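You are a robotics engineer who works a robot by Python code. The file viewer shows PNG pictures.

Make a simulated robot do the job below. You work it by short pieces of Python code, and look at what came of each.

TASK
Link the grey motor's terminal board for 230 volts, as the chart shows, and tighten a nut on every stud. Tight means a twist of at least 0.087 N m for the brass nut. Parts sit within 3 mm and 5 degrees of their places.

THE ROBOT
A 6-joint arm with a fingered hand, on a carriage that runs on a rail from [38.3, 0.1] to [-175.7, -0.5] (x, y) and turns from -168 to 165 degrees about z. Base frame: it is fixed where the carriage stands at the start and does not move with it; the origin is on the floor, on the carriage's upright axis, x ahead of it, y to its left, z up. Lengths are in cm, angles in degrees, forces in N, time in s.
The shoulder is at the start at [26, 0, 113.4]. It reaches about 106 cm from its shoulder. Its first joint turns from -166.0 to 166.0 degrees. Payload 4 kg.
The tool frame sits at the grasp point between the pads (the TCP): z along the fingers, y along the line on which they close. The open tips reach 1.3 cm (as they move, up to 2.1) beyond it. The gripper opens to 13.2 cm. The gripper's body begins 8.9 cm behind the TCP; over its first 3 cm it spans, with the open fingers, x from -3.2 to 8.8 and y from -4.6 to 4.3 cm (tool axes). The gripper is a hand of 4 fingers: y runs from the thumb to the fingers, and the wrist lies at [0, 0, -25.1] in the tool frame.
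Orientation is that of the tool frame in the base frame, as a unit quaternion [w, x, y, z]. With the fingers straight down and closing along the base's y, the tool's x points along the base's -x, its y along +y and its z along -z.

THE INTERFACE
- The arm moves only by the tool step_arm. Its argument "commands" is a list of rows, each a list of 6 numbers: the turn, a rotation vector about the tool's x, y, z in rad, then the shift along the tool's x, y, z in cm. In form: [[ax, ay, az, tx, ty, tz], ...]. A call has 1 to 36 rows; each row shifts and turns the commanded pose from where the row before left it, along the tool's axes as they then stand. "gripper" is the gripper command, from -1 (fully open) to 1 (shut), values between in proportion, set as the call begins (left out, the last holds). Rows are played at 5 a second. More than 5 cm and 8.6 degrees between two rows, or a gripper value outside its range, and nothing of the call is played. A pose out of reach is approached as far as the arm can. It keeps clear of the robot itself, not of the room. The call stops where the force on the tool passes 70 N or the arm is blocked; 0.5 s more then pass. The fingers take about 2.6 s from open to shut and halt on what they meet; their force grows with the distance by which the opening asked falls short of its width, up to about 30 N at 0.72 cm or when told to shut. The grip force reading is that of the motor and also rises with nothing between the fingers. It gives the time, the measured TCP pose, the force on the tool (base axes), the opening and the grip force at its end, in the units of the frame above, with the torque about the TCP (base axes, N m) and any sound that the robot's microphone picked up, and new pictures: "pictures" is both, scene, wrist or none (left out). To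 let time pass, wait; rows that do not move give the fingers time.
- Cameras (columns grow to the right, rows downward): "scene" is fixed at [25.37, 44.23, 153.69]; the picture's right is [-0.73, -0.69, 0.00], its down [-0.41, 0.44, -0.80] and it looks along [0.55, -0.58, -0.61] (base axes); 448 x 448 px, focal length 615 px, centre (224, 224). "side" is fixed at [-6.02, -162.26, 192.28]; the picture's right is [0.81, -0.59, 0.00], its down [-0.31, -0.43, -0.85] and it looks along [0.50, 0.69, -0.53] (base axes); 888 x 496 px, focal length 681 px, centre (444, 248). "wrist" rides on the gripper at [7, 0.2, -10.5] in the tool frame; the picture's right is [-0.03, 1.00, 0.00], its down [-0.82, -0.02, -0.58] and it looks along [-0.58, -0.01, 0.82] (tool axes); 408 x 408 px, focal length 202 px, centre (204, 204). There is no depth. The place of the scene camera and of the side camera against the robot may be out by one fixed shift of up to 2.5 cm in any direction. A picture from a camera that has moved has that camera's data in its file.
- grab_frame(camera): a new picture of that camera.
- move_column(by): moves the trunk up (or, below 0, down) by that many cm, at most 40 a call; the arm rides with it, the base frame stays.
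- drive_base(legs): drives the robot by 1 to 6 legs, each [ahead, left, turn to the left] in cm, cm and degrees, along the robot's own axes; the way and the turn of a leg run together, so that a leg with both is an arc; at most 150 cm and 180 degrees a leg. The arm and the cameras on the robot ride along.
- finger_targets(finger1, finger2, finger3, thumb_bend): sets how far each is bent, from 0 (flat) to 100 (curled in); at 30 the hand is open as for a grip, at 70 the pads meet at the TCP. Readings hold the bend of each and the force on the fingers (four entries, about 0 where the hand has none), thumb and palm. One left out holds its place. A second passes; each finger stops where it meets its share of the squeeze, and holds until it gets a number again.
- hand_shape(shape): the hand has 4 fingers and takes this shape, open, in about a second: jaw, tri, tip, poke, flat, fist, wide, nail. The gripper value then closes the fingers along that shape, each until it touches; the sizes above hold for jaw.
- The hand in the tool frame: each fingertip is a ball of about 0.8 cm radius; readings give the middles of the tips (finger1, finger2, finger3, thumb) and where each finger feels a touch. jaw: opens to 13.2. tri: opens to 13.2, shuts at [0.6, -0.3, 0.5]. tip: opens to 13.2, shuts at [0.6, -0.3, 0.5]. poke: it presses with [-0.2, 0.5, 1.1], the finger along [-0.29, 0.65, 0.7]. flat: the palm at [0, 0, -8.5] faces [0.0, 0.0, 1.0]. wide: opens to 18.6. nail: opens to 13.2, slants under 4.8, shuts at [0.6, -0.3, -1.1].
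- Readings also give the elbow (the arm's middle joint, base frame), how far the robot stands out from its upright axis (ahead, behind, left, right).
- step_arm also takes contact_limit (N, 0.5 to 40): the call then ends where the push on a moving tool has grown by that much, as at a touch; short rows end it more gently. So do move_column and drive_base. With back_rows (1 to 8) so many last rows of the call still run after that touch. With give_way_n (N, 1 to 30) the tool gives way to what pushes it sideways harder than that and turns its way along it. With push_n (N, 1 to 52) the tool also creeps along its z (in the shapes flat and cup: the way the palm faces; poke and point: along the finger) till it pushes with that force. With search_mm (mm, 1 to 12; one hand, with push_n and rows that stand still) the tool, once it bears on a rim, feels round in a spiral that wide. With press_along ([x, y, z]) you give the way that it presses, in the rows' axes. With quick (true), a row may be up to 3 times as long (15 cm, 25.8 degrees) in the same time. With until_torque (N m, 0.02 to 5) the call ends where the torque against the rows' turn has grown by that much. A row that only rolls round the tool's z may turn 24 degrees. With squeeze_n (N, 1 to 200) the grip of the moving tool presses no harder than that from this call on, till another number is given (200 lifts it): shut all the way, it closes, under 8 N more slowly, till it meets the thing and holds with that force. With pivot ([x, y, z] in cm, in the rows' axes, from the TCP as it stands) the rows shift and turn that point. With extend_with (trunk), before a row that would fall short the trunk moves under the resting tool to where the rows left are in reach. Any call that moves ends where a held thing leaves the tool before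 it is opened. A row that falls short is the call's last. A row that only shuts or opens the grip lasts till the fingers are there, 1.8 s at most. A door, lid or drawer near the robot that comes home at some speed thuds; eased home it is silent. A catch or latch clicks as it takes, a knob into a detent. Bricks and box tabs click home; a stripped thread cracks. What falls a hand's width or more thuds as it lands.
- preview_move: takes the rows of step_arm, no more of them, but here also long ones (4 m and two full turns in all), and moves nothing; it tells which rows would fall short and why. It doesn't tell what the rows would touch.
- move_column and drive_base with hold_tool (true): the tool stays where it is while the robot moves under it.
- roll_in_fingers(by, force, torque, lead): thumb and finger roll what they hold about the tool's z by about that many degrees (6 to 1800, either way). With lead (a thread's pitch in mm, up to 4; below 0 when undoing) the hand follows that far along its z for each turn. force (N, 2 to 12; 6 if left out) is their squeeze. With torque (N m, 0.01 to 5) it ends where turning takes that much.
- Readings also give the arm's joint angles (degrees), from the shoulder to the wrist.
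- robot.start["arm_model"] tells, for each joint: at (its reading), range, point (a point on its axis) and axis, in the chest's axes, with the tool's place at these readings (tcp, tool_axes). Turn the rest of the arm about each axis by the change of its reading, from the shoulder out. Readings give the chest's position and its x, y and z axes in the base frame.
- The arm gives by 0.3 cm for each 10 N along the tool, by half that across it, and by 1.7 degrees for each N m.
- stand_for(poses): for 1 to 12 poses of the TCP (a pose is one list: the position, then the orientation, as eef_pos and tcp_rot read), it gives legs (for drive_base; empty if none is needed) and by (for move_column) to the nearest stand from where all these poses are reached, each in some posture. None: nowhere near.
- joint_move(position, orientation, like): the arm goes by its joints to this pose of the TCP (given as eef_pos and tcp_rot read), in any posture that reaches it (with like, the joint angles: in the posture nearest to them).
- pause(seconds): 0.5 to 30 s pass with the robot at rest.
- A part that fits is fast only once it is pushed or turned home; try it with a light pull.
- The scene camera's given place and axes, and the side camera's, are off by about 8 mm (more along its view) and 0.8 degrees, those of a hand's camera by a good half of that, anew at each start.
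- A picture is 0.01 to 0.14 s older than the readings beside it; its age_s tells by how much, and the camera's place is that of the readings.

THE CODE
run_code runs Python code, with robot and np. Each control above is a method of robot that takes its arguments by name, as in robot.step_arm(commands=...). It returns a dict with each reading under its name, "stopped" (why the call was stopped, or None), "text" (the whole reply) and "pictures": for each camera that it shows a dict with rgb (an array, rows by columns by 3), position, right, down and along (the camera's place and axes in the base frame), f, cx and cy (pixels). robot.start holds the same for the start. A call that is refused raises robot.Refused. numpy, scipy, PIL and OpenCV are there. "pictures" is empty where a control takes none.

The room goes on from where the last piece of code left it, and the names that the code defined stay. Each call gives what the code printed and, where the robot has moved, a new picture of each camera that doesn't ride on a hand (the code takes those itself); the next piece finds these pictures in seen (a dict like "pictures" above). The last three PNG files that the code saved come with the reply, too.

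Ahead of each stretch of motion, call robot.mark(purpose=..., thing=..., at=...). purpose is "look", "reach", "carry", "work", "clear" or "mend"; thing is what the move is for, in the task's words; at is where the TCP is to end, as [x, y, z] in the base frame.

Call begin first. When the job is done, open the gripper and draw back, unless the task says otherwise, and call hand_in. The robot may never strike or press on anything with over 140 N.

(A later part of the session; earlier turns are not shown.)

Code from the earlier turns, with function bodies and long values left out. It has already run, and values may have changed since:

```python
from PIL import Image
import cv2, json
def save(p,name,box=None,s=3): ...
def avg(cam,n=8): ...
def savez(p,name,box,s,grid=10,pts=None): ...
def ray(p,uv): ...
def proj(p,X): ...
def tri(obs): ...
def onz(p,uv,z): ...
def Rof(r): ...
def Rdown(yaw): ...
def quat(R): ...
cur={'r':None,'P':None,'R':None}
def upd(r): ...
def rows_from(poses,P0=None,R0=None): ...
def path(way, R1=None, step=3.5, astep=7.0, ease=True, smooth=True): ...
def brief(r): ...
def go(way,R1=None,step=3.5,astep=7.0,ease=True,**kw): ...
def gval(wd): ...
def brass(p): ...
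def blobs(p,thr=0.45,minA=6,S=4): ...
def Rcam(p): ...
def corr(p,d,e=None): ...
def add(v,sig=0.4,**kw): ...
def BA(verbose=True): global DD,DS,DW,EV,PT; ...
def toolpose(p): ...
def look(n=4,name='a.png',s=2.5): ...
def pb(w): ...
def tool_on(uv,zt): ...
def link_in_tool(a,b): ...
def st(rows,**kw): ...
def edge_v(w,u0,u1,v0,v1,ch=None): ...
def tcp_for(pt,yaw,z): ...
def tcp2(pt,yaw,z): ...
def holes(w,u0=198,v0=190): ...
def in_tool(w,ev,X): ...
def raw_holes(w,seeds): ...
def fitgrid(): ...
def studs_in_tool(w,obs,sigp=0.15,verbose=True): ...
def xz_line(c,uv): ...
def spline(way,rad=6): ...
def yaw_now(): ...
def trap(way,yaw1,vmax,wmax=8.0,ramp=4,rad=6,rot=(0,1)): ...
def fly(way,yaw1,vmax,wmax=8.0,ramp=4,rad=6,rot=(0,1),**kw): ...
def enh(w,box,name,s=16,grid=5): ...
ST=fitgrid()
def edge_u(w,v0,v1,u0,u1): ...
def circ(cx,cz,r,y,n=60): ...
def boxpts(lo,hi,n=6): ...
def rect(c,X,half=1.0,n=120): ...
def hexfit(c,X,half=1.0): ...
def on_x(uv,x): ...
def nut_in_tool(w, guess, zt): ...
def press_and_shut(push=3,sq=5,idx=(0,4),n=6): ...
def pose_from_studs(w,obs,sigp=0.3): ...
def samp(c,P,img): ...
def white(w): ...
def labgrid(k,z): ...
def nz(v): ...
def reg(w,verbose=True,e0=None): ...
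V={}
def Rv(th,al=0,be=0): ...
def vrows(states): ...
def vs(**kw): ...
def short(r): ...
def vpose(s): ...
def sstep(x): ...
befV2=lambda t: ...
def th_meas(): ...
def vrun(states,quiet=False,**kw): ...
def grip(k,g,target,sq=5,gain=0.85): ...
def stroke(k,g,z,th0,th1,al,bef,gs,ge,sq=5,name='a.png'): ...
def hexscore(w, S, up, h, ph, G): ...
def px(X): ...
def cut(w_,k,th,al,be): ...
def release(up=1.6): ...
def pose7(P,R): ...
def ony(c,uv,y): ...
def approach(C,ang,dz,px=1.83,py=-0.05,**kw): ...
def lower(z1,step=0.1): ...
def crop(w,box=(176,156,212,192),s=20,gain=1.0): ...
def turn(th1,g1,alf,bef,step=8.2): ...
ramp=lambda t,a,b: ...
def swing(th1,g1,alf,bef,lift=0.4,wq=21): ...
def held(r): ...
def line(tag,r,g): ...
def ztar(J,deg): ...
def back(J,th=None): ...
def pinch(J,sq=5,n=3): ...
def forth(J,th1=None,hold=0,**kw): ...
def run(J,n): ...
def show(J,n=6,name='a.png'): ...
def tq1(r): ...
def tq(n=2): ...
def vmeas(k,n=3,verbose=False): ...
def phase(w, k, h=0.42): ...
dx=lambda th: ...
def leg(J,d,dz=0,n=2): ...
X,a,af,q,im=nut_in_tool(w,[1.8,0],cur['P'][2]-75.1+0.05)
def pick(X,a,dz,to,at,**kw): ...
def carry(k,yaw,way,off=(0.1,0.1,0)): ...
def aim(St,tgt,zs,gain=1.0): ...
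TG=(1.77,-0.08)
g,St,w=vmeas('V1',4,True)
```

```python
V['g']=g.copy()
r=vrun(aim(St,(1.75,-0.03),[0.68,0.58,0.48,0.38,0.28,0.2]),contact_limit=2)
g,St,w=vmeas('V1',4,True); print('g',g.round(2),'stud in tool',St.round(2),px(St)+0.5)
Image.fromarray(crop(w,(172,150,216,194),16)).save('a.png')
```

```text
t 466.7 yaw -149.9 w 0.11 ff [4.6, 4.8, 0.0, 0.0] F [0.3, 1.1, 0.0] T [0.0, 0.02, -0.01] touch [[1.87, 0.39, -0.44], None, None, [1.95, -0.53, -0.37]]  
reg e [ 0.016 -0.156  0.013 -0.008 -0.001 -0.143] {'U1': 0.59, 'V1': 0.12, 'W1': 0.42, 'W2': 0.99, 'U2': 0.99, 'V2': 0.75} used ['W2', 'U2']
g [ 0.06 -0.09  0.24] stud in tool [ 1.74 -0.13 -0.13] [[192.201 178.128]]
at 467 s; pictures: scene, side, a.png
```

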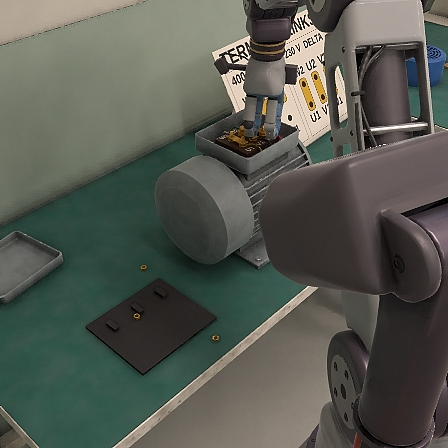

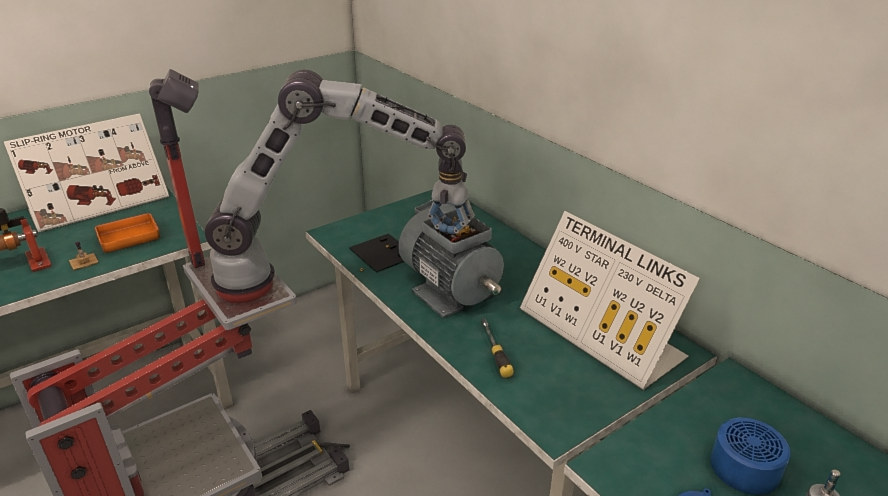

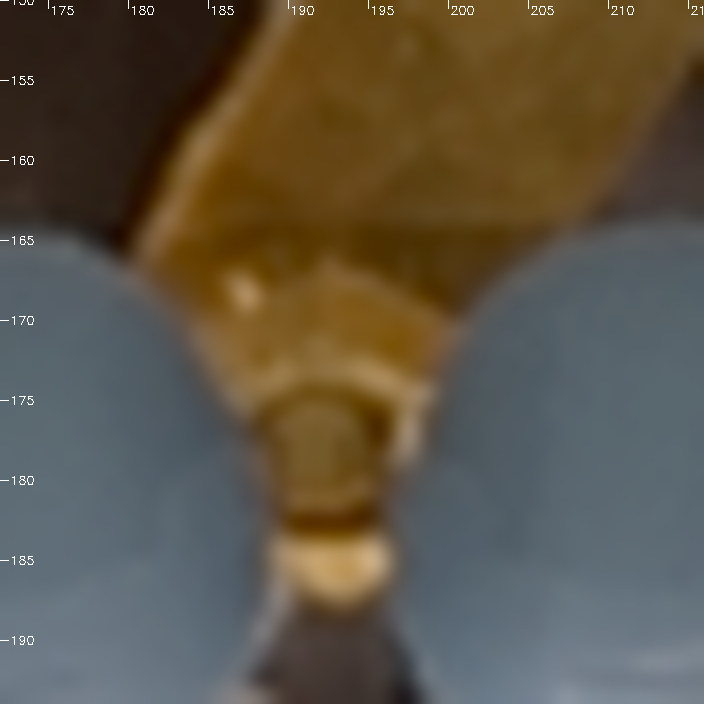

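```python
robot.mark(purpose='work',thing='brass nut on stud V1',at=[89.4,-33.7,97.0])
V['g']=g.copy()
JV1=J=dict(k='V1',th0=-30,th1=-150,al=18,be=-12,cap=-0.50,deg=0,os=np.array([0,0,-0.03])+dx(-30)*0.5,oe=np.array([0,0,-0.08])+dx(-150)*0.5,pics=[])
r=back(J); Image.fromarray(cv2.resize(phase(J['w'],'V1',0.1),None,fx=2,fy=2)).save('b.png'); show(J,3); savez(J['w'],'c.png',(0,0,408,408),2,grid=0)
```

```text
open t 469.7 g [-0.07  0.1  -0.21] w 1.23 ff [0.0, 0.0, 0.0, 0.0] F [-0.7  0.6 -0.1] tw 0.024 None None
at 470 s; pictures: scene, side, b.png, a.png, c.png
```

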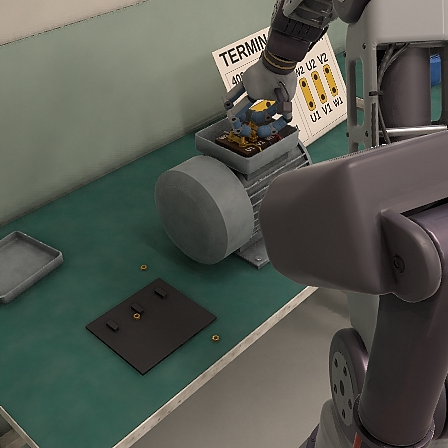

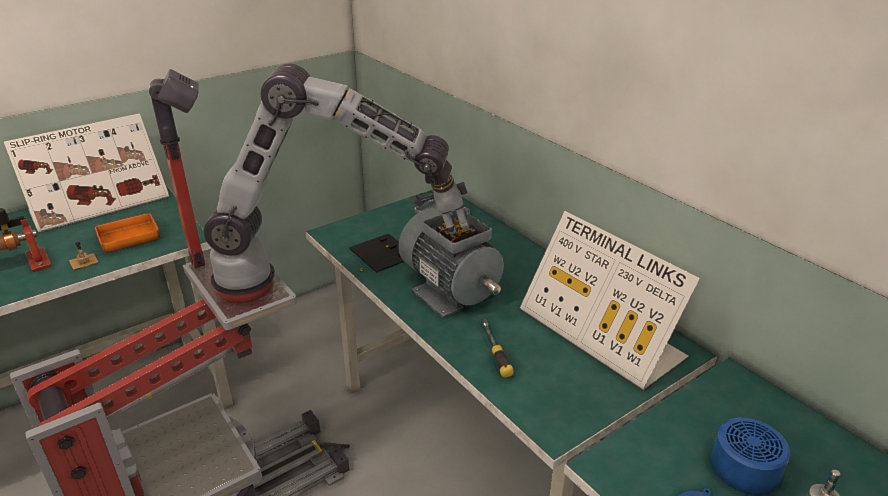

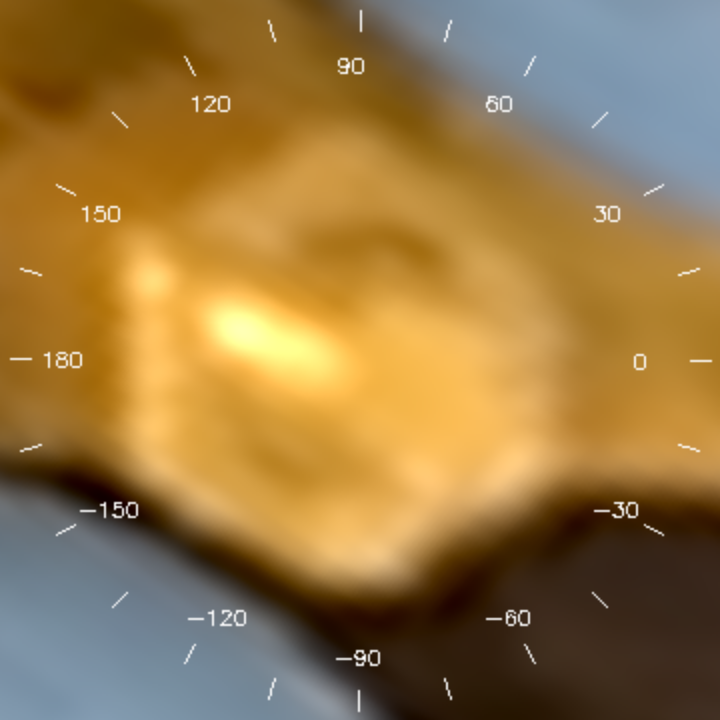

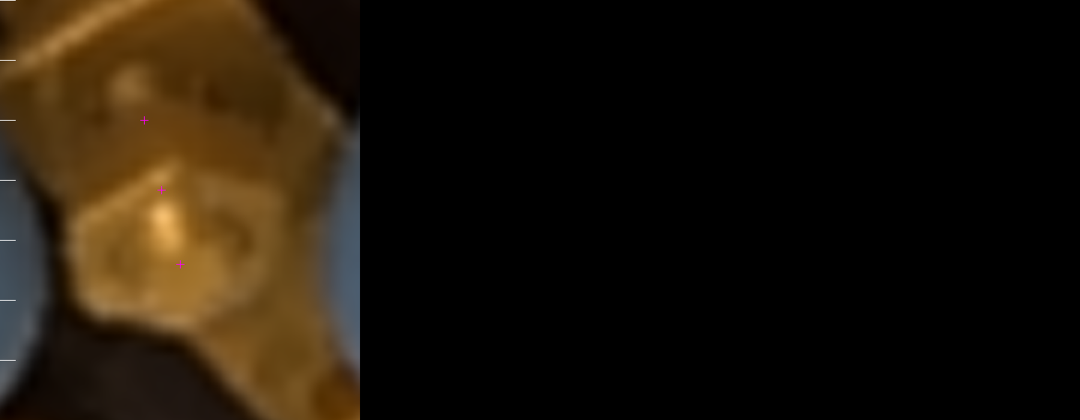

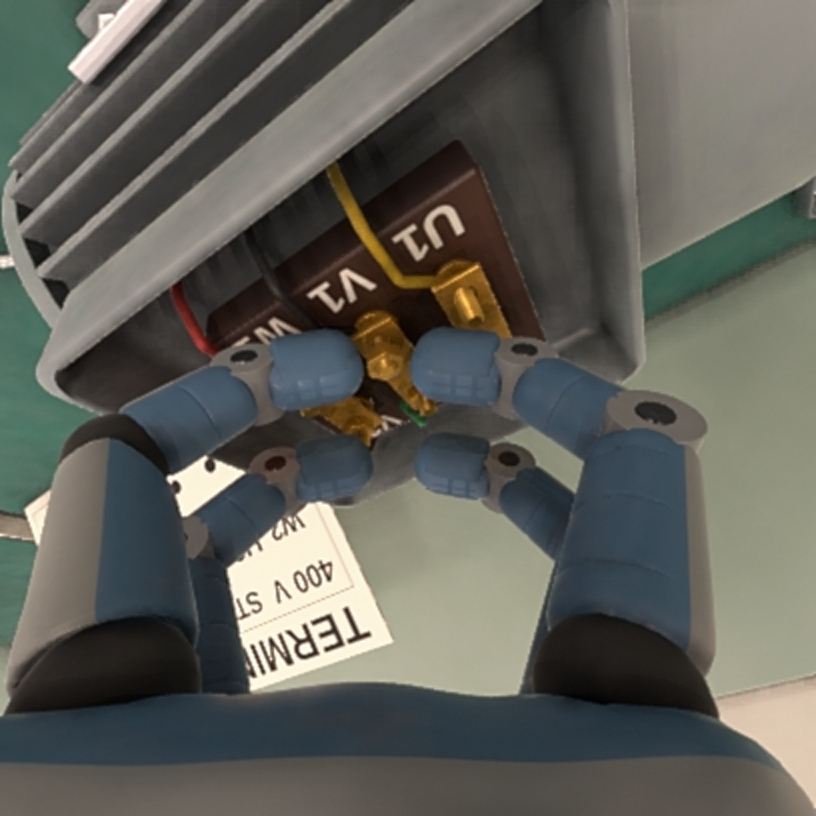

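```python
r=pinch(J)
if held(r):
    r=forth(J)
    if held(r) and not r['stopped']: print(run(J,3))
show(J)
```

```text
shut t 471.0 g [-0.02  0.03 -0.21] w 0.26 ff [6.3, 4.6, 0.1, 0.1] F [-0.   0.6  1.5] tw 0.020 [1.81, 0.39, -0.42] [1.99, -0.72, -0.38]   
 120   t 474.6 g [-0.02 -0.04 -0.26] w 0.21 ff [7.4, 3.5, 0.0, 0.1] F [-0.4 -3.   2.3] tw -0.024 [1.79, 0.52, -0.35] [2.04, -0.51, -0.36]   
  open t 477.8 g [-0.01  0.08 -0.25] w 1.27 ff [0.0, 0.0, 0.0, 0.0] F [-0.4  0.4  1. ] tw -0.007 None None   
  shut t 479.5 g [-0.01  0.02 -0.25] w 0.29 ff [4.2, 3.5, 0.0, 0.0] F [0.6 0.2 1.3] tw 0.029 [1.87, 0.44, -0.49] [2.04, -0.63, -0.47]   
 240   t 483.1 g [-0.03  0.03 -0.33] w 0.21 ff [7.1, 3.6, 0.1, 0.1] F [ 0.3 -2.3  3.2] tw -0.009 [1.7, 0.45, -0.34] [2.01, -0.44, -0.45]   
  open t 486.3 g [-0.03  0.06 -0.13] w 1.36 ff [0.0, 0.0, 0.0, 0.1] F [-0.6  0.3  0.2] tw -0.011 None None   
  shut t 487.6 g [-0.03  0.06 -0.21] w 0.27 ff [5.2, 5.0, 0.0, 0.0] F [ 0.5 -0.   1.6] tw 0.024 [1.77, 0.33, -0.42] [2.01, -0.56, -0.39]   
 360   t 491.4 g [-0.04 -0.02 -0.3 ] w 0.15 ff [6.6, 5.0, 0.0, 0.1] F [ 0.5 -1.9  1.7] tw 0.017 [1.88, 0.53, -0.31] [2.02, -0.59, -0.37]   
  open t 494.6 g [-0.06 -0.12 -0.3 ] w 1.3 ff [0.0, 0.1, 0.0, 0.1] F [-0.6  0.4  0.8] tw 0.031 None None   
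  shut t 496.0 g [-0.06 -0.03 -0.3 ] w 0.21 ff [5.2, 4.7, 0.1, 0.0] F [ 0.  -0.4  1.4] tw -0.006 [1.89, 0.51, -0.52] [1.82, -0.6, -0.47]   
 480   t 499.6 g [-0.03  0.01 -0.38] w 0.2 ff [7.0, 4.7, 0.1, 0.0] F [-1.7 -1.6  3.5] tw -0.000 [1.73, 0.47, -0.36] [1.97, -0.48, -0.4]   
True
at 500 s; pictures: scene, side, a.png
```

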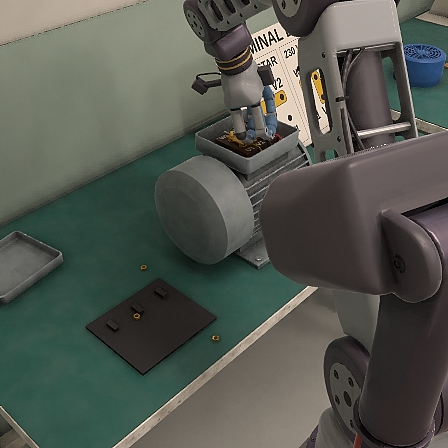

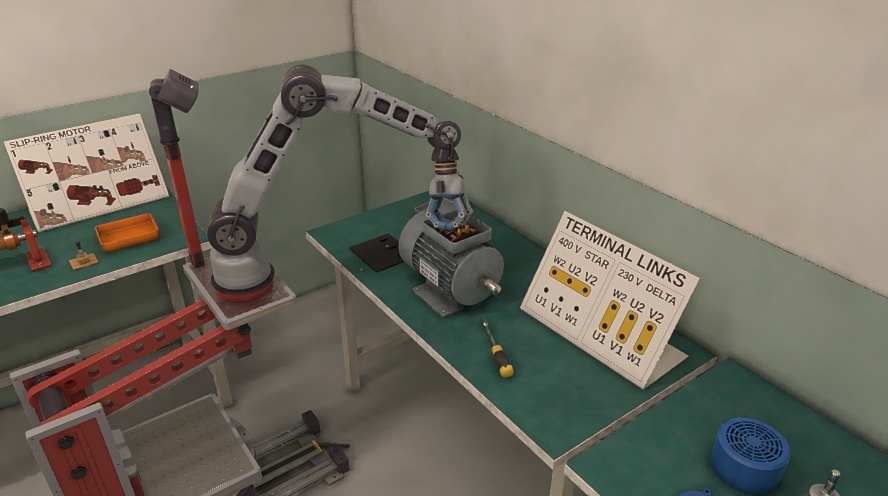

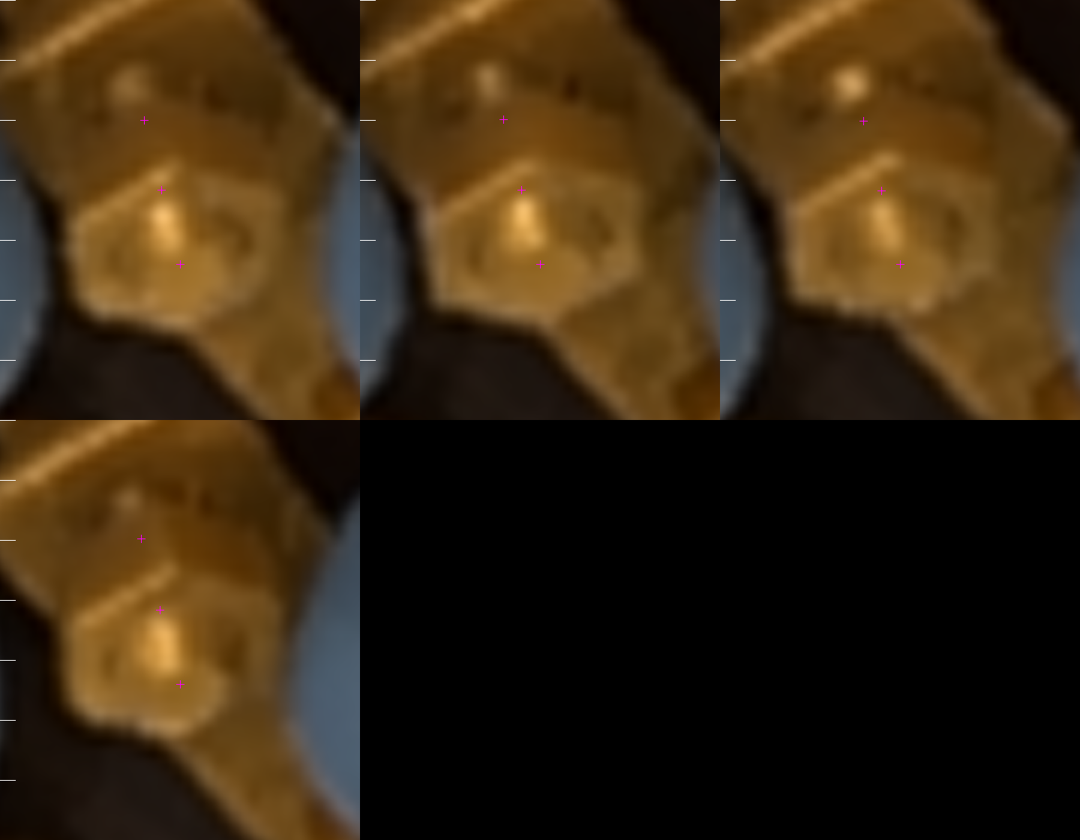

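```python
print(run(J,7)); show(J)
```

```text
open t 502.8 g [ 0.01  0.04 -0.34] w 1.31 ff [0.1, 0.1, 0.1, 0.0] F [-0.4 -0.3  0.4] tw 0.001 None None   
  shut t 504.2 g [ 0.01  0.04 -0.34] w 0.25 ff [5.0, 5.2, 0.0, 0.0] F [-0.3 -0.3  0.5] tw 0.032 [1.79, 0.43, -0.48] [1.96, -0.71, -0.37]   
 600   t 507.9 g [ 0.01 -0.01 -0.4 ] w 0.23 ff [4.6, 2.2, 0.1, 0.0] F [ 1.5 -1.4  0.3] tw -0.001 [1.83, 0.47, -0.29] [1.95, -0.73, -0.55]   
  open t 511.1 g [ 0.03  0.07 -0.25] w 1.22 ff [0.0, 0.1, 0.0, 0.1] F [ 0.3 -0.3 -0.9] tw -0.002 None None   
  shut t 512.3 g [ 0.03  0.02 -0.3 ] w 0.25 ff [4.5, 3.5, 0.0, 0.0] F [0.2 0.4 0.9] tw -0.040 [1.89, 0.4, -0.4] [2.01, -0.61, -0.41]   
 720   t 516.0 g [-0.05 -0.03 -0.39] w 0.19 ff [5.8, 6.0, 0.0, 0.1] F [-3.7 -1.7  2.5] tw -0.020 [1.74, 0.48, -0.31] [2.03, -0.6, -0.43]   
  open t 519.6 g [-0.03 -0.16 -0.38] w 1.25 ff [0.1, 0.1, 0.0, 0.0] F [0.3 0.2 0. ] tw 0.016 None None   
  shut t 520.7 g [-0.03 -0.04 -0.38] w 0.47 ff [5.1, 5.7, 0.0, 0.0] F [ 0.7 -2.4  1.2] tw 0.035 [1.95, 0.49, -0.4] [2.29, -1.04, -0.21]   
t 522.2 yaw -55.4 w 0.37 ff [4.0, 3.7, 0.0, 0.0] F [1.8, -1.2, 0.7] T [-0.01, 0.01, 0.01] touch [[2.29, 0.34, -0.4], None, None, [2.05, -0.68, -0.54]] stopped in row 5: the force on the tool changed by as much as was asked; the commanded pose now lies on the row's line, as far along as the tool got 
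 743   t 522.2 g [ 0.24 -0.2  -0.29] w 0.37 ff [4.0, 3.7, 0.0, 0.0] F [ 1.8 -1.2  0.7] tw 0.023 [2.29, 0.34, -0.4] [2.05, -0.68, -0.54]   stopped in row 5: the force on the tool changed by as much as was asked; the commanded pose now lies on the row's line, as far along as the tool got
stop
False
at 522 s; pictures: scene, side, a.png
```

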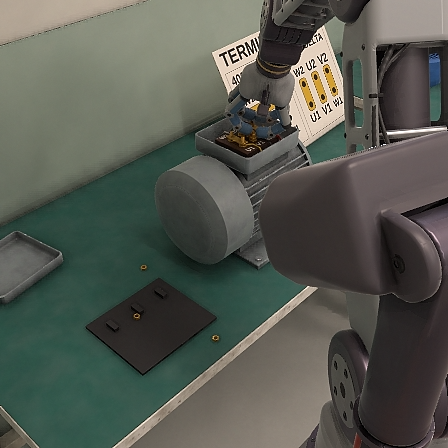

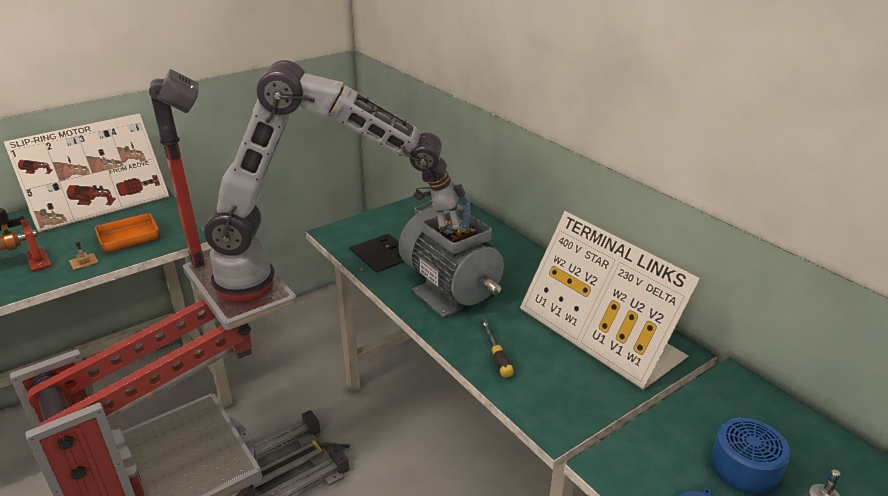

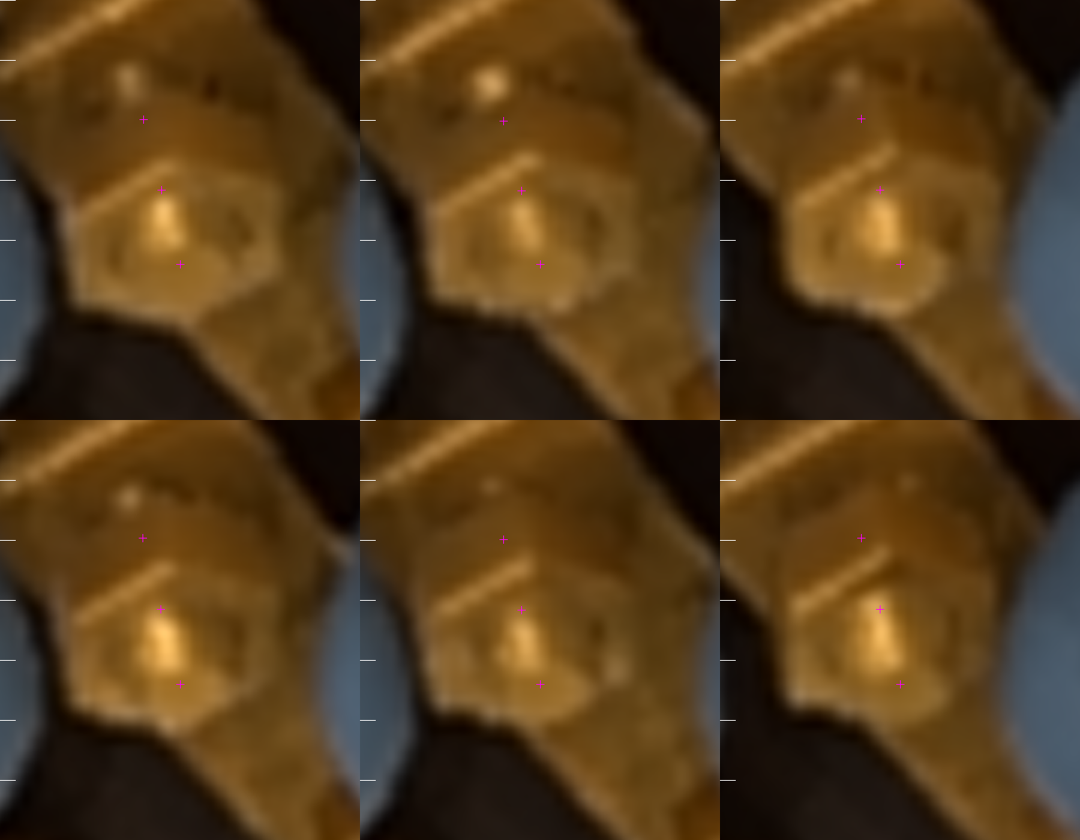

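```python
robot.mark(purpose='mend',thing='brass nut on stud V1',at=[92.2,-33.8,97.2])
g,St,w=vmeas('V1',3); print(V,g.round(2),J['os'].round(2),J['oe'].round(2))
J['al']=16; J['be']=lambda t:-4-8*ramp(t,-30,-70); J['cap']=-0.45
def back(J,th=None,wd=1.15):
    th=J['th0'] if th is None else th; z=ztar(J,J['deg'])
    r=vrun(swing(th,J['os']+[0,0,z],J['al'],J['be']),quiet=True,gripper=gval(wd),quick=True)
    g,St,w=vmeas(J['k'],4); J['g']=g; J['pics'].append(cut(w,J['k'],V['th'],V['al'],V['be'])); J['w']=w
    err=g-[0,0,z]; J['os']=J['os']-0.4*np.clip(err,-.3,.3); line('  open',r,g); return r
V['g']=V['g']+np.array([0.12,-0.1,0])   # the stop moved the commanded pose
r=back(J); Image.fromarray(cv2.resize(phase(J['w'],'V1',0.3),None,fx=2,fy=2)).save('b.png'); show(J,3)
```

```text
{'th': -53.28947368421049, 'al': 18.0, 'be': -12.0, 'g': array([ 0.027,  0.045, -0.366])} [ 0.24 -0.2  -0.29] [ 0.01  0.   -0.  ] [0.16 0.08 0.04]
  open t 524.5 g [ 0.1  -0.12 -0.18] w 1.07 ff [0.0, 0.1, 0.1, 0.0] F [-0.3 -0.6  0.4] tw 0.007 None None
at 524 s; pictures: scene, side, b.png, a.png
```

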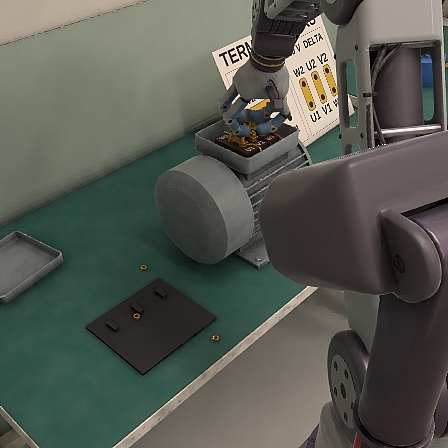

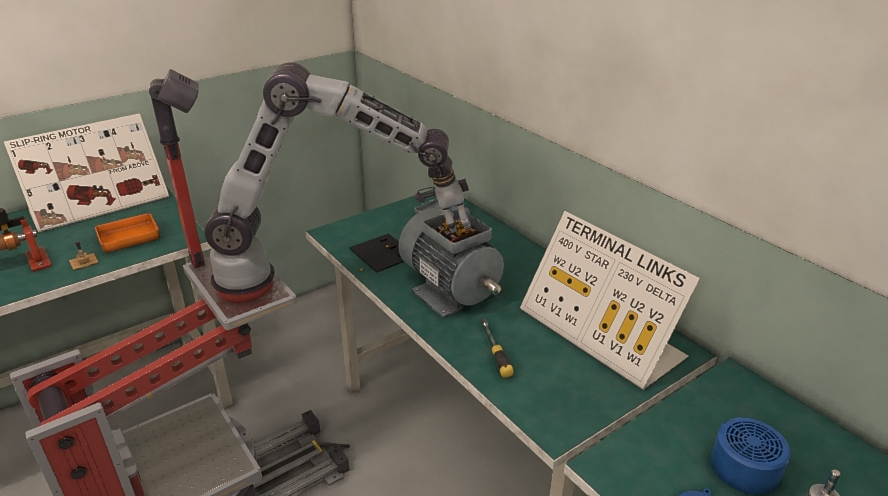

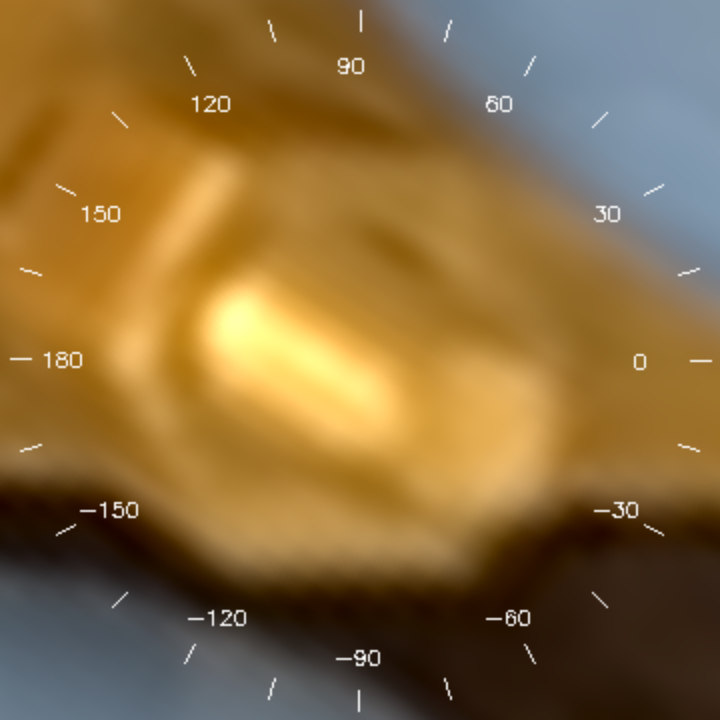

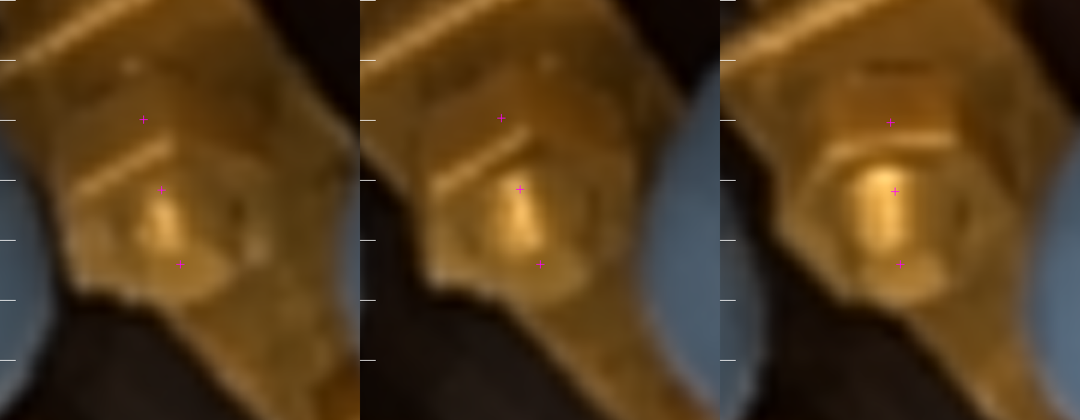

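```python
robot.mark(purpose='work',thing='brass nut on stud V1',at=[89.4,-33.7,97.0])
J['deg']=750
r=pinch(J)
if held(r): r=forth(J,-120)
r=back(J); Image.fromarray(cv2.resize(phase(J['w'],'V1',0.3),None,fx=2,fy=2)).save('b.png')
```

```text
shut t 525.5 g [ 0.02 -0.03 -0.31] w 0.38 ff [4.3, 3.3, 0.0, 0.1] F [ 0.3 -0.4  1.6] tw 0.006 [1.98, 0.53, -0.54] [1.91, -0.62, -0.53]   
 840   t 528.3 g [-0.01 -0.1  -0.22] w 0.3 ff [3.8, 6.7, 0.1, 0.1] F [-1.4  1.8  0.1] tw 0.019 [1.85, 0.26, -0.46] [2.13, -0.67, -0.36]   
  open t 531.0 g [ 0.15 -0.18 -0.25] w 1.14 ff [0.0, 0.0, 0.0, 0.0] F [ 0.3  0.  -0.9] tw 0.003 None None
at 531 s; pictures: scene, side, b.png
```

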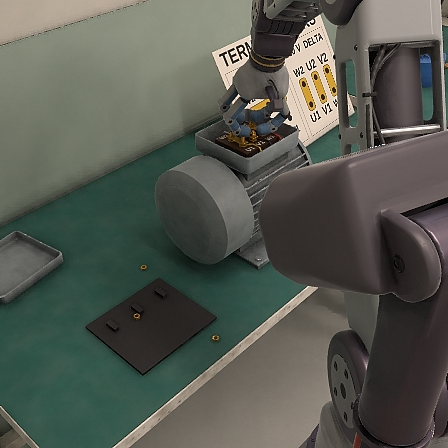

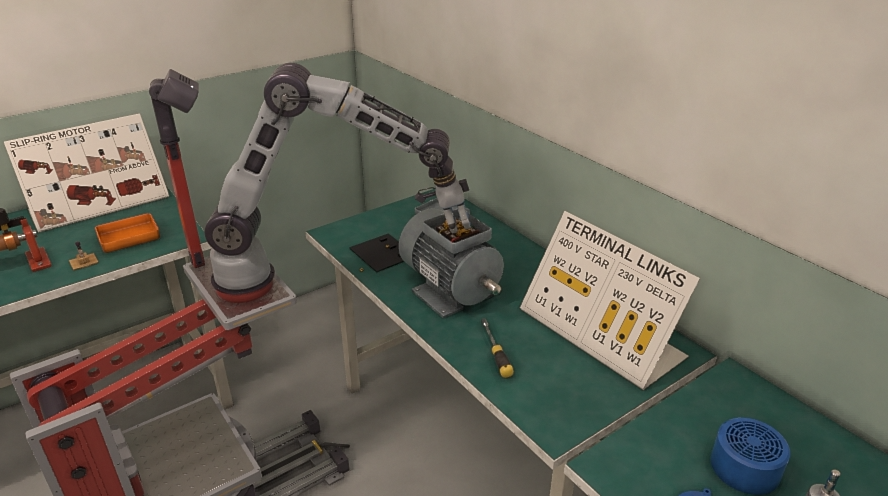

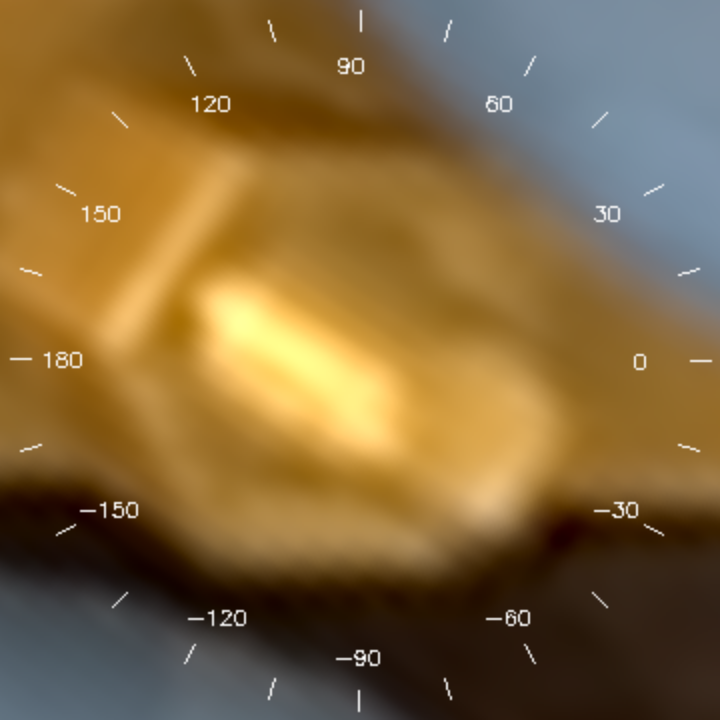

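```python
J['os']=J['os']-0.4*(J['g']-[0,0,ztar(J,J['deg'])]); J['oe']=J['oe']+[-0.04,0.12,-0.14]; J['deg']=810
r=pinch(J)
if held(r):
    r=forth(J)
    if held(r) and not r['stopped']: print(run(J,2))
show(J)
```

```text
shut t 532.1 g [ 0.04 -0.04 -0.34] w 0.32 ff [5.3, 3.9, 0.1, 0.0] F [0.2 0.3 1.5] tw -0.004 [1.86, 0.53, -0.45] [1.91, -0.65, -0.49]   
 930   t 535.7 g [ 0.05 -0.02 -0.48] w 0.27 ff [3.6, 6.2, 0.0, 0.0] F [-2.8 -0.2 -0.6] tw 0.024 [1.68, 0.39, -0.37] [1.93, -0.69, -0.46]   
  open t 538.8 g [-0.15  0.02 -0.53] w 1.13 ff [0.1, 0.5, 0.0, 0.0] F [ 0.9  0.9 -0.1] tw 0.034 None [2.21, -0.83, -0.29]   
  shut t 539.9 g [-0.04  0.02 -0.43] w 0.26 ff [5.1, 4.5, 0.0, 0.0] F [-0.7  0.2  1.5] tw -0.013 [2.05, 0.58, -0.53] [1.9, -0.53, -0.47]   
1050   t 543.5 g [-0.02 -0.02 -0.49] w 0.19 ff [5.0, 5.9, 0.0, 0.0] F [-2.6 -0.5  2.4] tw 0.001 [1.77, 0.37, -0.3] [1.98, -0.64, -0.38]   
  open t 546.6 g [-0.06 -0.06 -0.44] w 1.14 ff [0.1, 0.0, 0.0, 0.0] F [0.9 0.4 0.9] tw -0.025 None None   
  shut t 547.9 g [-0.06 -0.06 -0.44] w 0.2 ff [6.0, 5.0, 0.0, 0.1] F [-0.1  0.2  1. ] tw 0.002 [1.93, 0.46, -0.41] [1.84, -0.49, -0.52]   
1170   t 551.5 g [-0.06 -0.   -0.49] w 0.18 ff [6.2, 7.2, 0.0, 0.1] F [0.  0.2 1.5] tw -0.023 [1.84, 0.53, -0.28] [1.98, -0.47, -0.28]   
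True
at 551 s; pictures: scene, side, a.png
```

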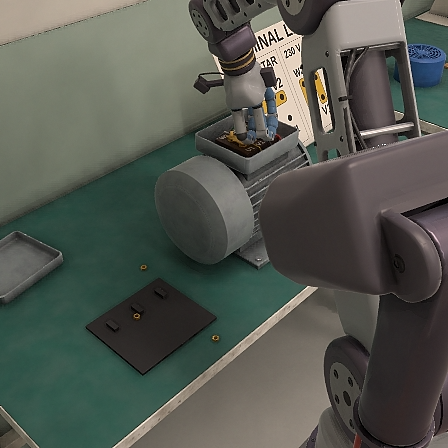

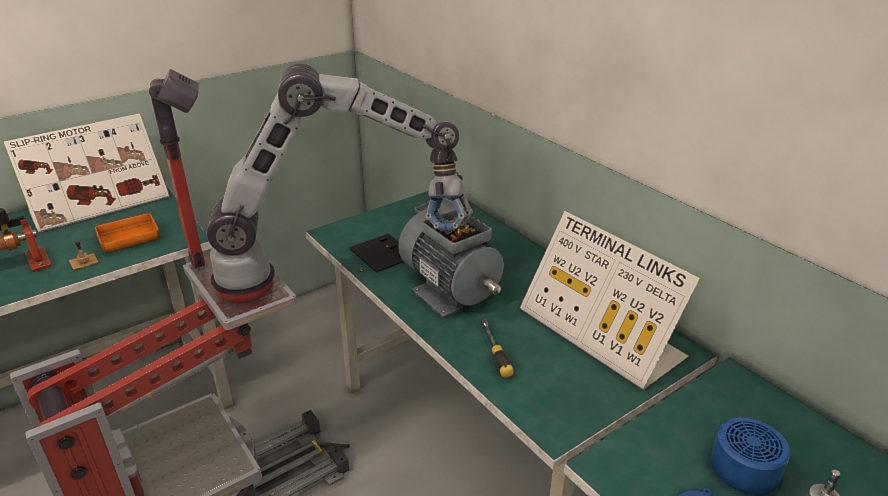

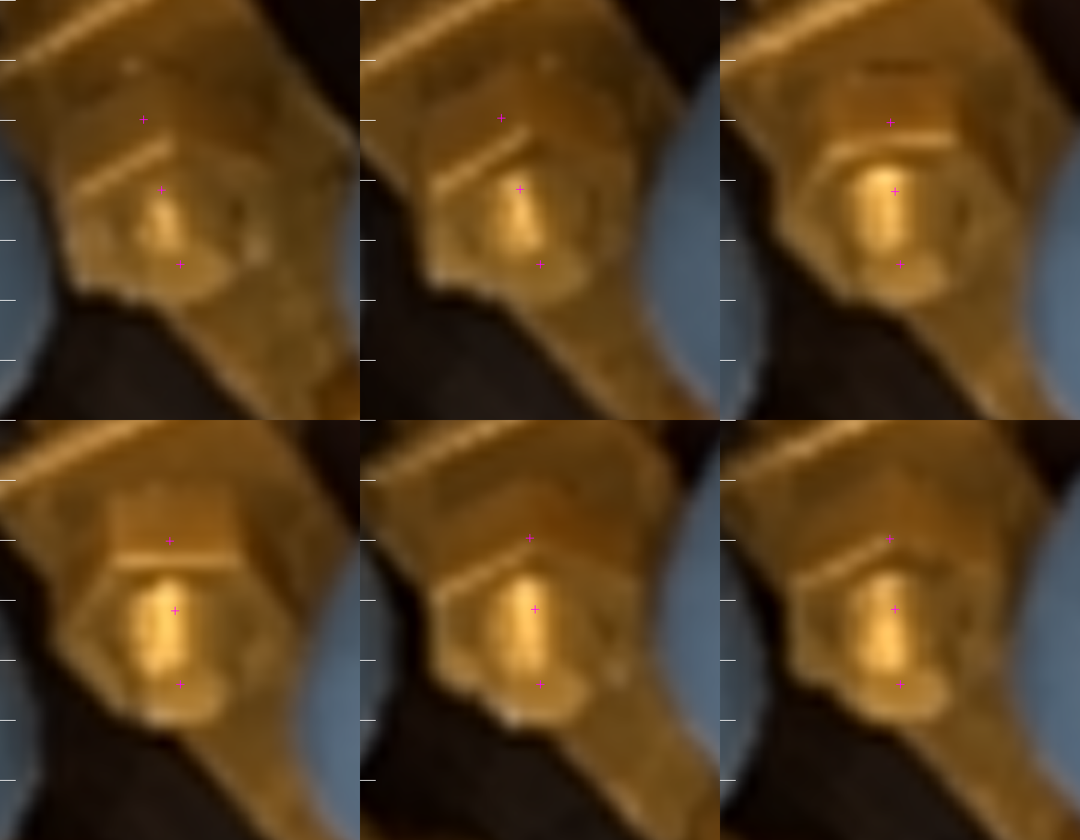

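```python
J['cap']=-0.47
print(run(J,2)); show(J,3); Image.fromarray(np.hstack([crop(J['w1']),cv2.resize(phase(J['w1'],'V1'),None,fx=2,fy=2)])).save('b.png')
```

```text
open t 554.6 g [-0.03  0.03 -0.46] w 1.17 ff [0.0, 0.0, 0.0, 0.0] F [-0.1  0.7  0.4] tw 0.061 None None   
  shut t 557.9 g [-0.03  0.03 -0.46] w 0.21 ff [5.1, 5.3, 0.0, 0.0] F [-0.  -0.4  1.4] tw 0.033 [1.85, 0.49, -0.55] [1.91, -0.45, -0.49]   
1290   t 561.5 g [-0.03 -0.01 -0.51] w 0.21 ff [3.4, 4.5, 0.0, 0.0] F [-0.3  0.8  0.4] tw 0.004 [1.82, 0.47, -0.4] [1.96, -0.63, -0.29]   
  open t 564.6 g [ 0.04  0.12 -0.47] w 1.1 ff [0.0, 0.0, 0.0, 0.0] F [ 0.6  0.3 -0.3] tw 0.021 None None   
  shut t 568.3 g [ 0.04  0.03 -0.47] w 0.27 ff [5.3, 4.9, 0.1, 0.0] F [-2.1  1.1  0.6] tw 0.031 [1.82, 0.41, -0.43] [1.87, -0.63, -0.45]   
1410   t 571.9 g [-0.01 -0.02 -0.54] w 0.25 ff [4.3, 7.4, 0.0, 0.1] F [-4.2  0.7  2.7] tw -0.044 [1.73, 0.39, -0.3] [2.01, -0.55, -0.37]   
True
at 572 s; pictures: scene, side, a.png, b.png
```

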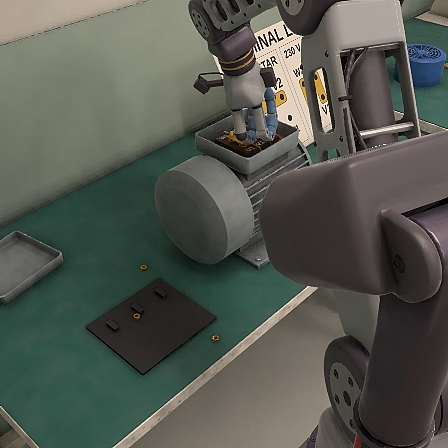

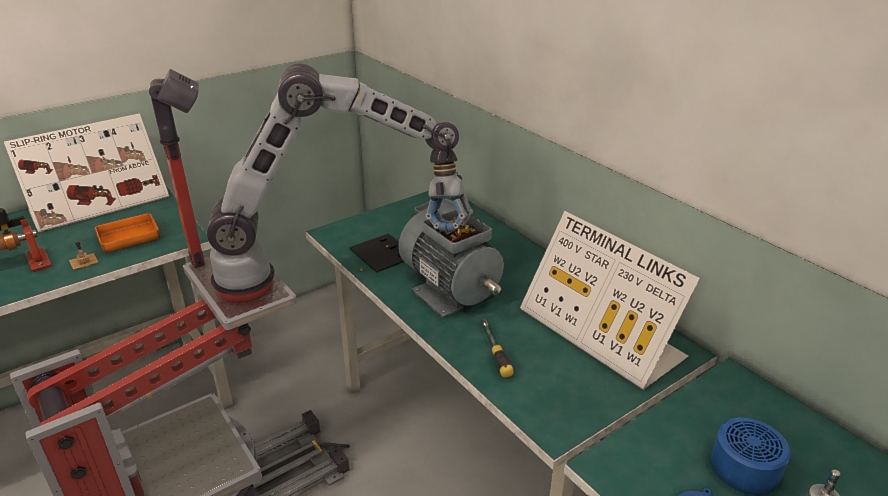

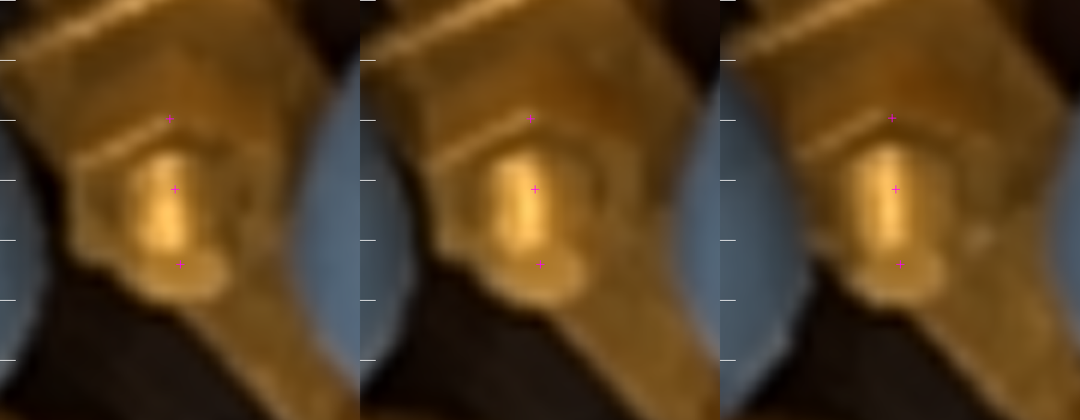

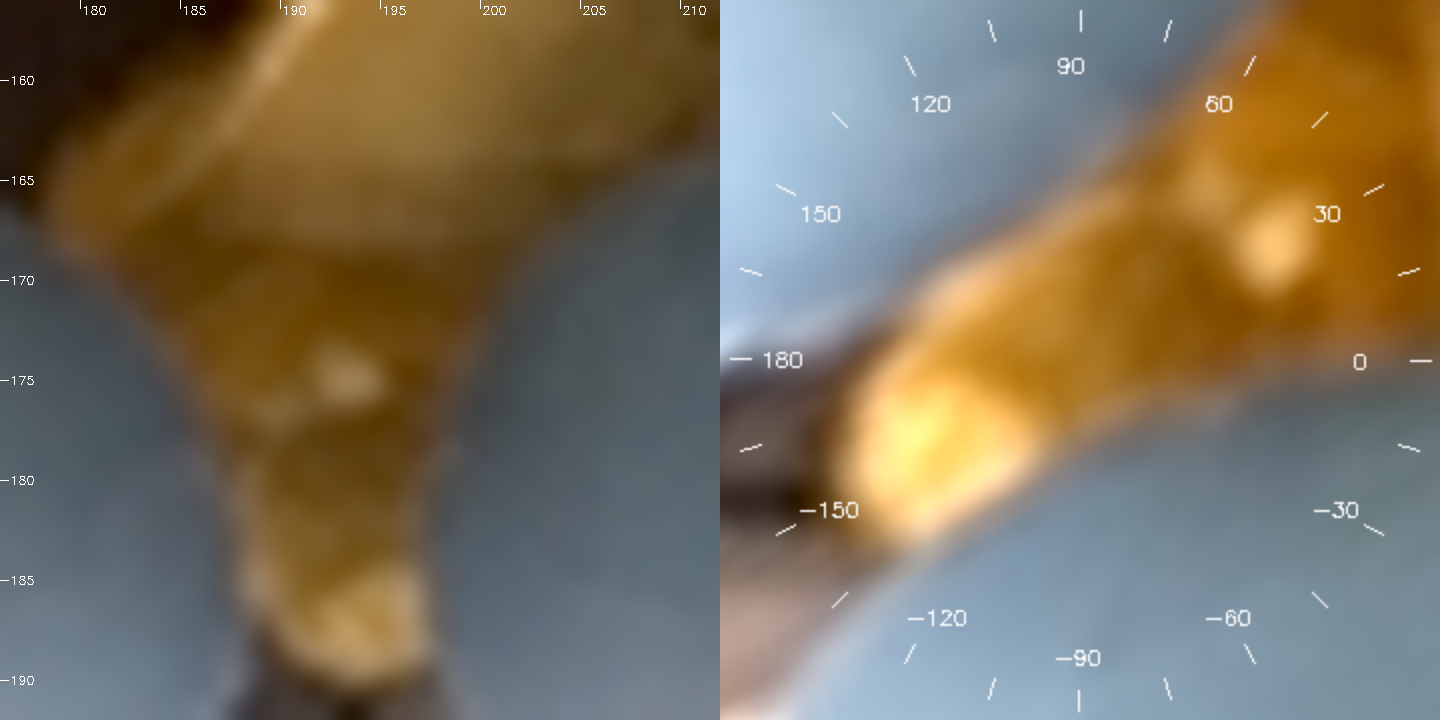

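```python
J.update(th0=-210,th1=-285,al=lambda t:6+9*ramp(t,-232,-262),be=lambda t:5+7*ramp(t,-212,-255),cap=-0.55,deg=1380)
J['os']=J['oe']*0.5
r=vrun(swing(-210,J['os']+[0,0,-0.5],J['al'],J['be'],lift=0.6),quiet=True,gripper=gval(1.15),quick=True)
g,St,w=vmeas('V1',4,True); J['g']=g; J['w']=w; line('  open',r,g); print(r['joint angles'])
Image.fromarray(np.hstack([crop(w),cv2.resize(phase(w,'V1'),None,fx=2,fy=2)])).save('b.png')
```

```text
reg e [ 0.073 -0.329  0.033 -0.007 -0.003 -0.137] {'U1': 0.64, 'V1': 0.45, 'W1': 0.14, 'W2': 0.98, 'U2': 0.99, 'V2': 0.74} used ['W2', 'U2']
  open t 574.8 g [ 0.03 -0.05 -0.48] w 1.0 ff [0.0, 0.0, 0.0, 0.0] F [0.6 0.2 0.1] tw -0.019 None None   
[35.9, 29.3, 0.0, 85.4, 5.3, 71.6, 82.3]
at 575 s; pictures: scene, side, b.png
```

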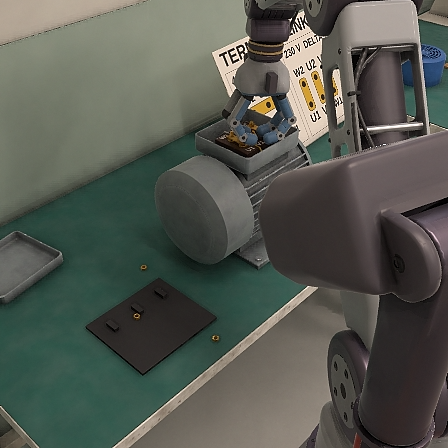

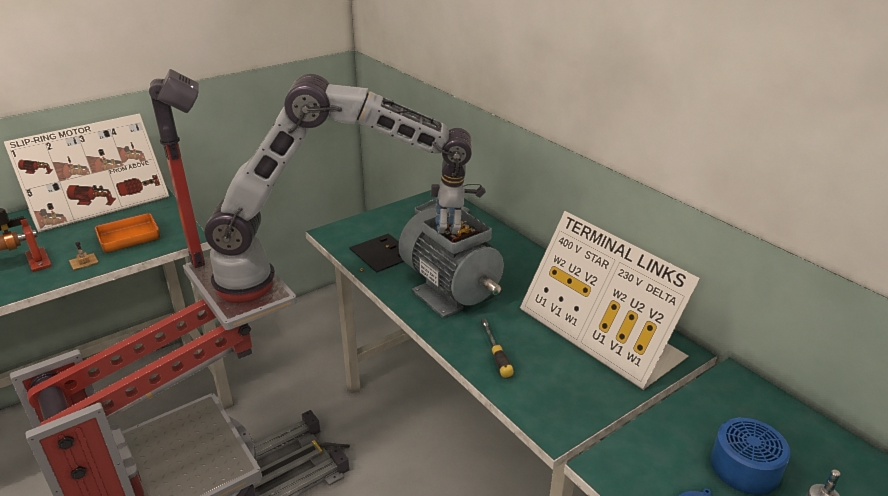

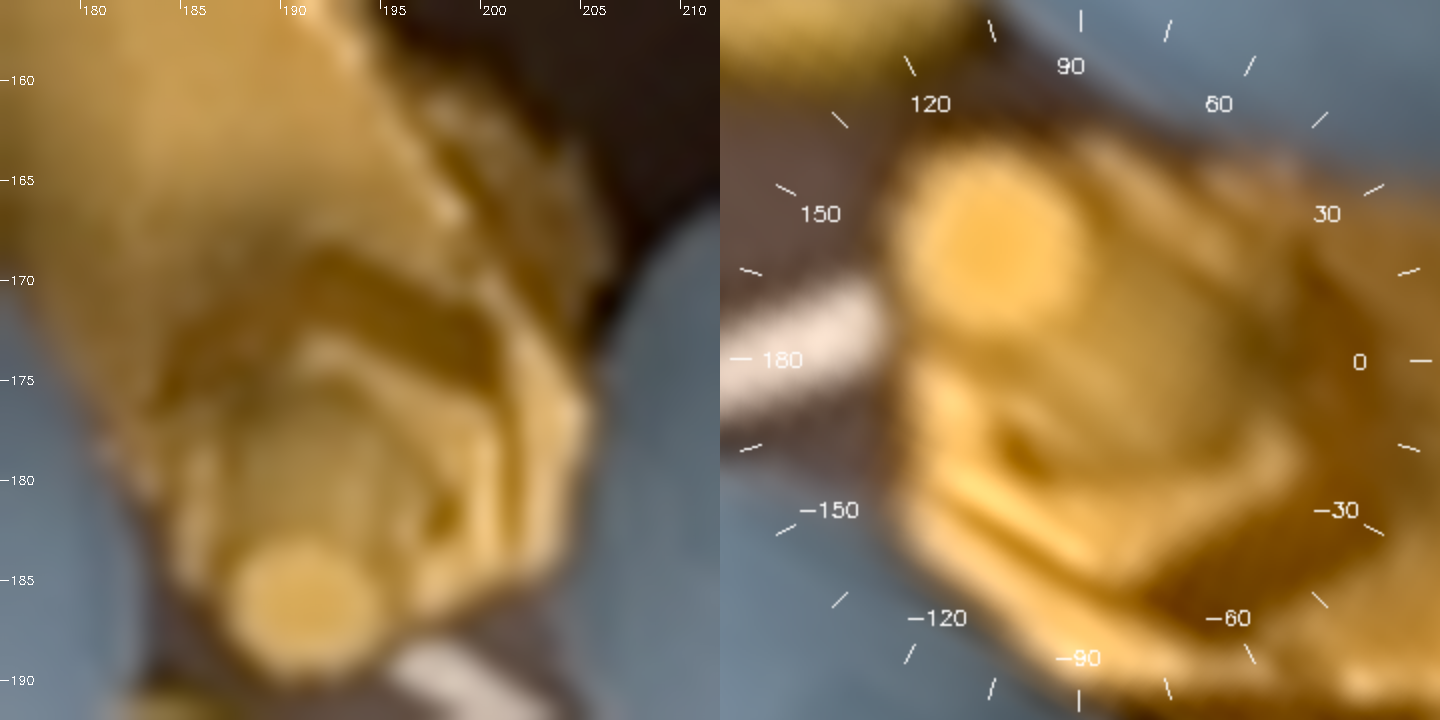

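```python
def leg(J,d,dz=0,n=1):
    th1=V['th']-d; sts=turn(th1,V['g']+[0,0,dz],J['al'],J['be'],step=6); r=vrun(sts+[sts[-1]]*2,quiet=True); J['deg']+=d
    t=np.append(tq1(r),tq(n)); g,St,w=vmeas(J['k'],4); line('%4d  '%J['deg'],r,g); print('    twists',t.round(3),r['joint angles'][-1])
    J.setdefault('ph',[]).append(np.hstack([cv2.resize(crop(w),(360,360)),phase(w,J['k'])])); return np.mean(t)
r=pinch(J,22,5)
t=leg(J,40,-0.05)
Image.fromarray(np.vstack(J['ph'][-3:])).save('a.png')
```

```text
shut t 576.5 g [ 0.03 -0.05 -0.48] w 0.04 ff [18.8, 19.4, 0.0, 0.0] F [ 0.4 -0.   0.6] tw 0.037 [1.64, 0.5, -0.33] [1.99, -0.51, -0.28]   
1420   t 578.6 g [-0.04 -0.08 -0.36] w 0.0 ff [22.3, 19.0, 0.0, 0.1] F [-1.9 -2.1  0.8] tw 0.096 [1.59, 0.5, -0.27] [1.95, -0.52, -0.26]   
    twists [0.096 0.123] 113.2
at 579 s; pictures: scene, side, a.png
```

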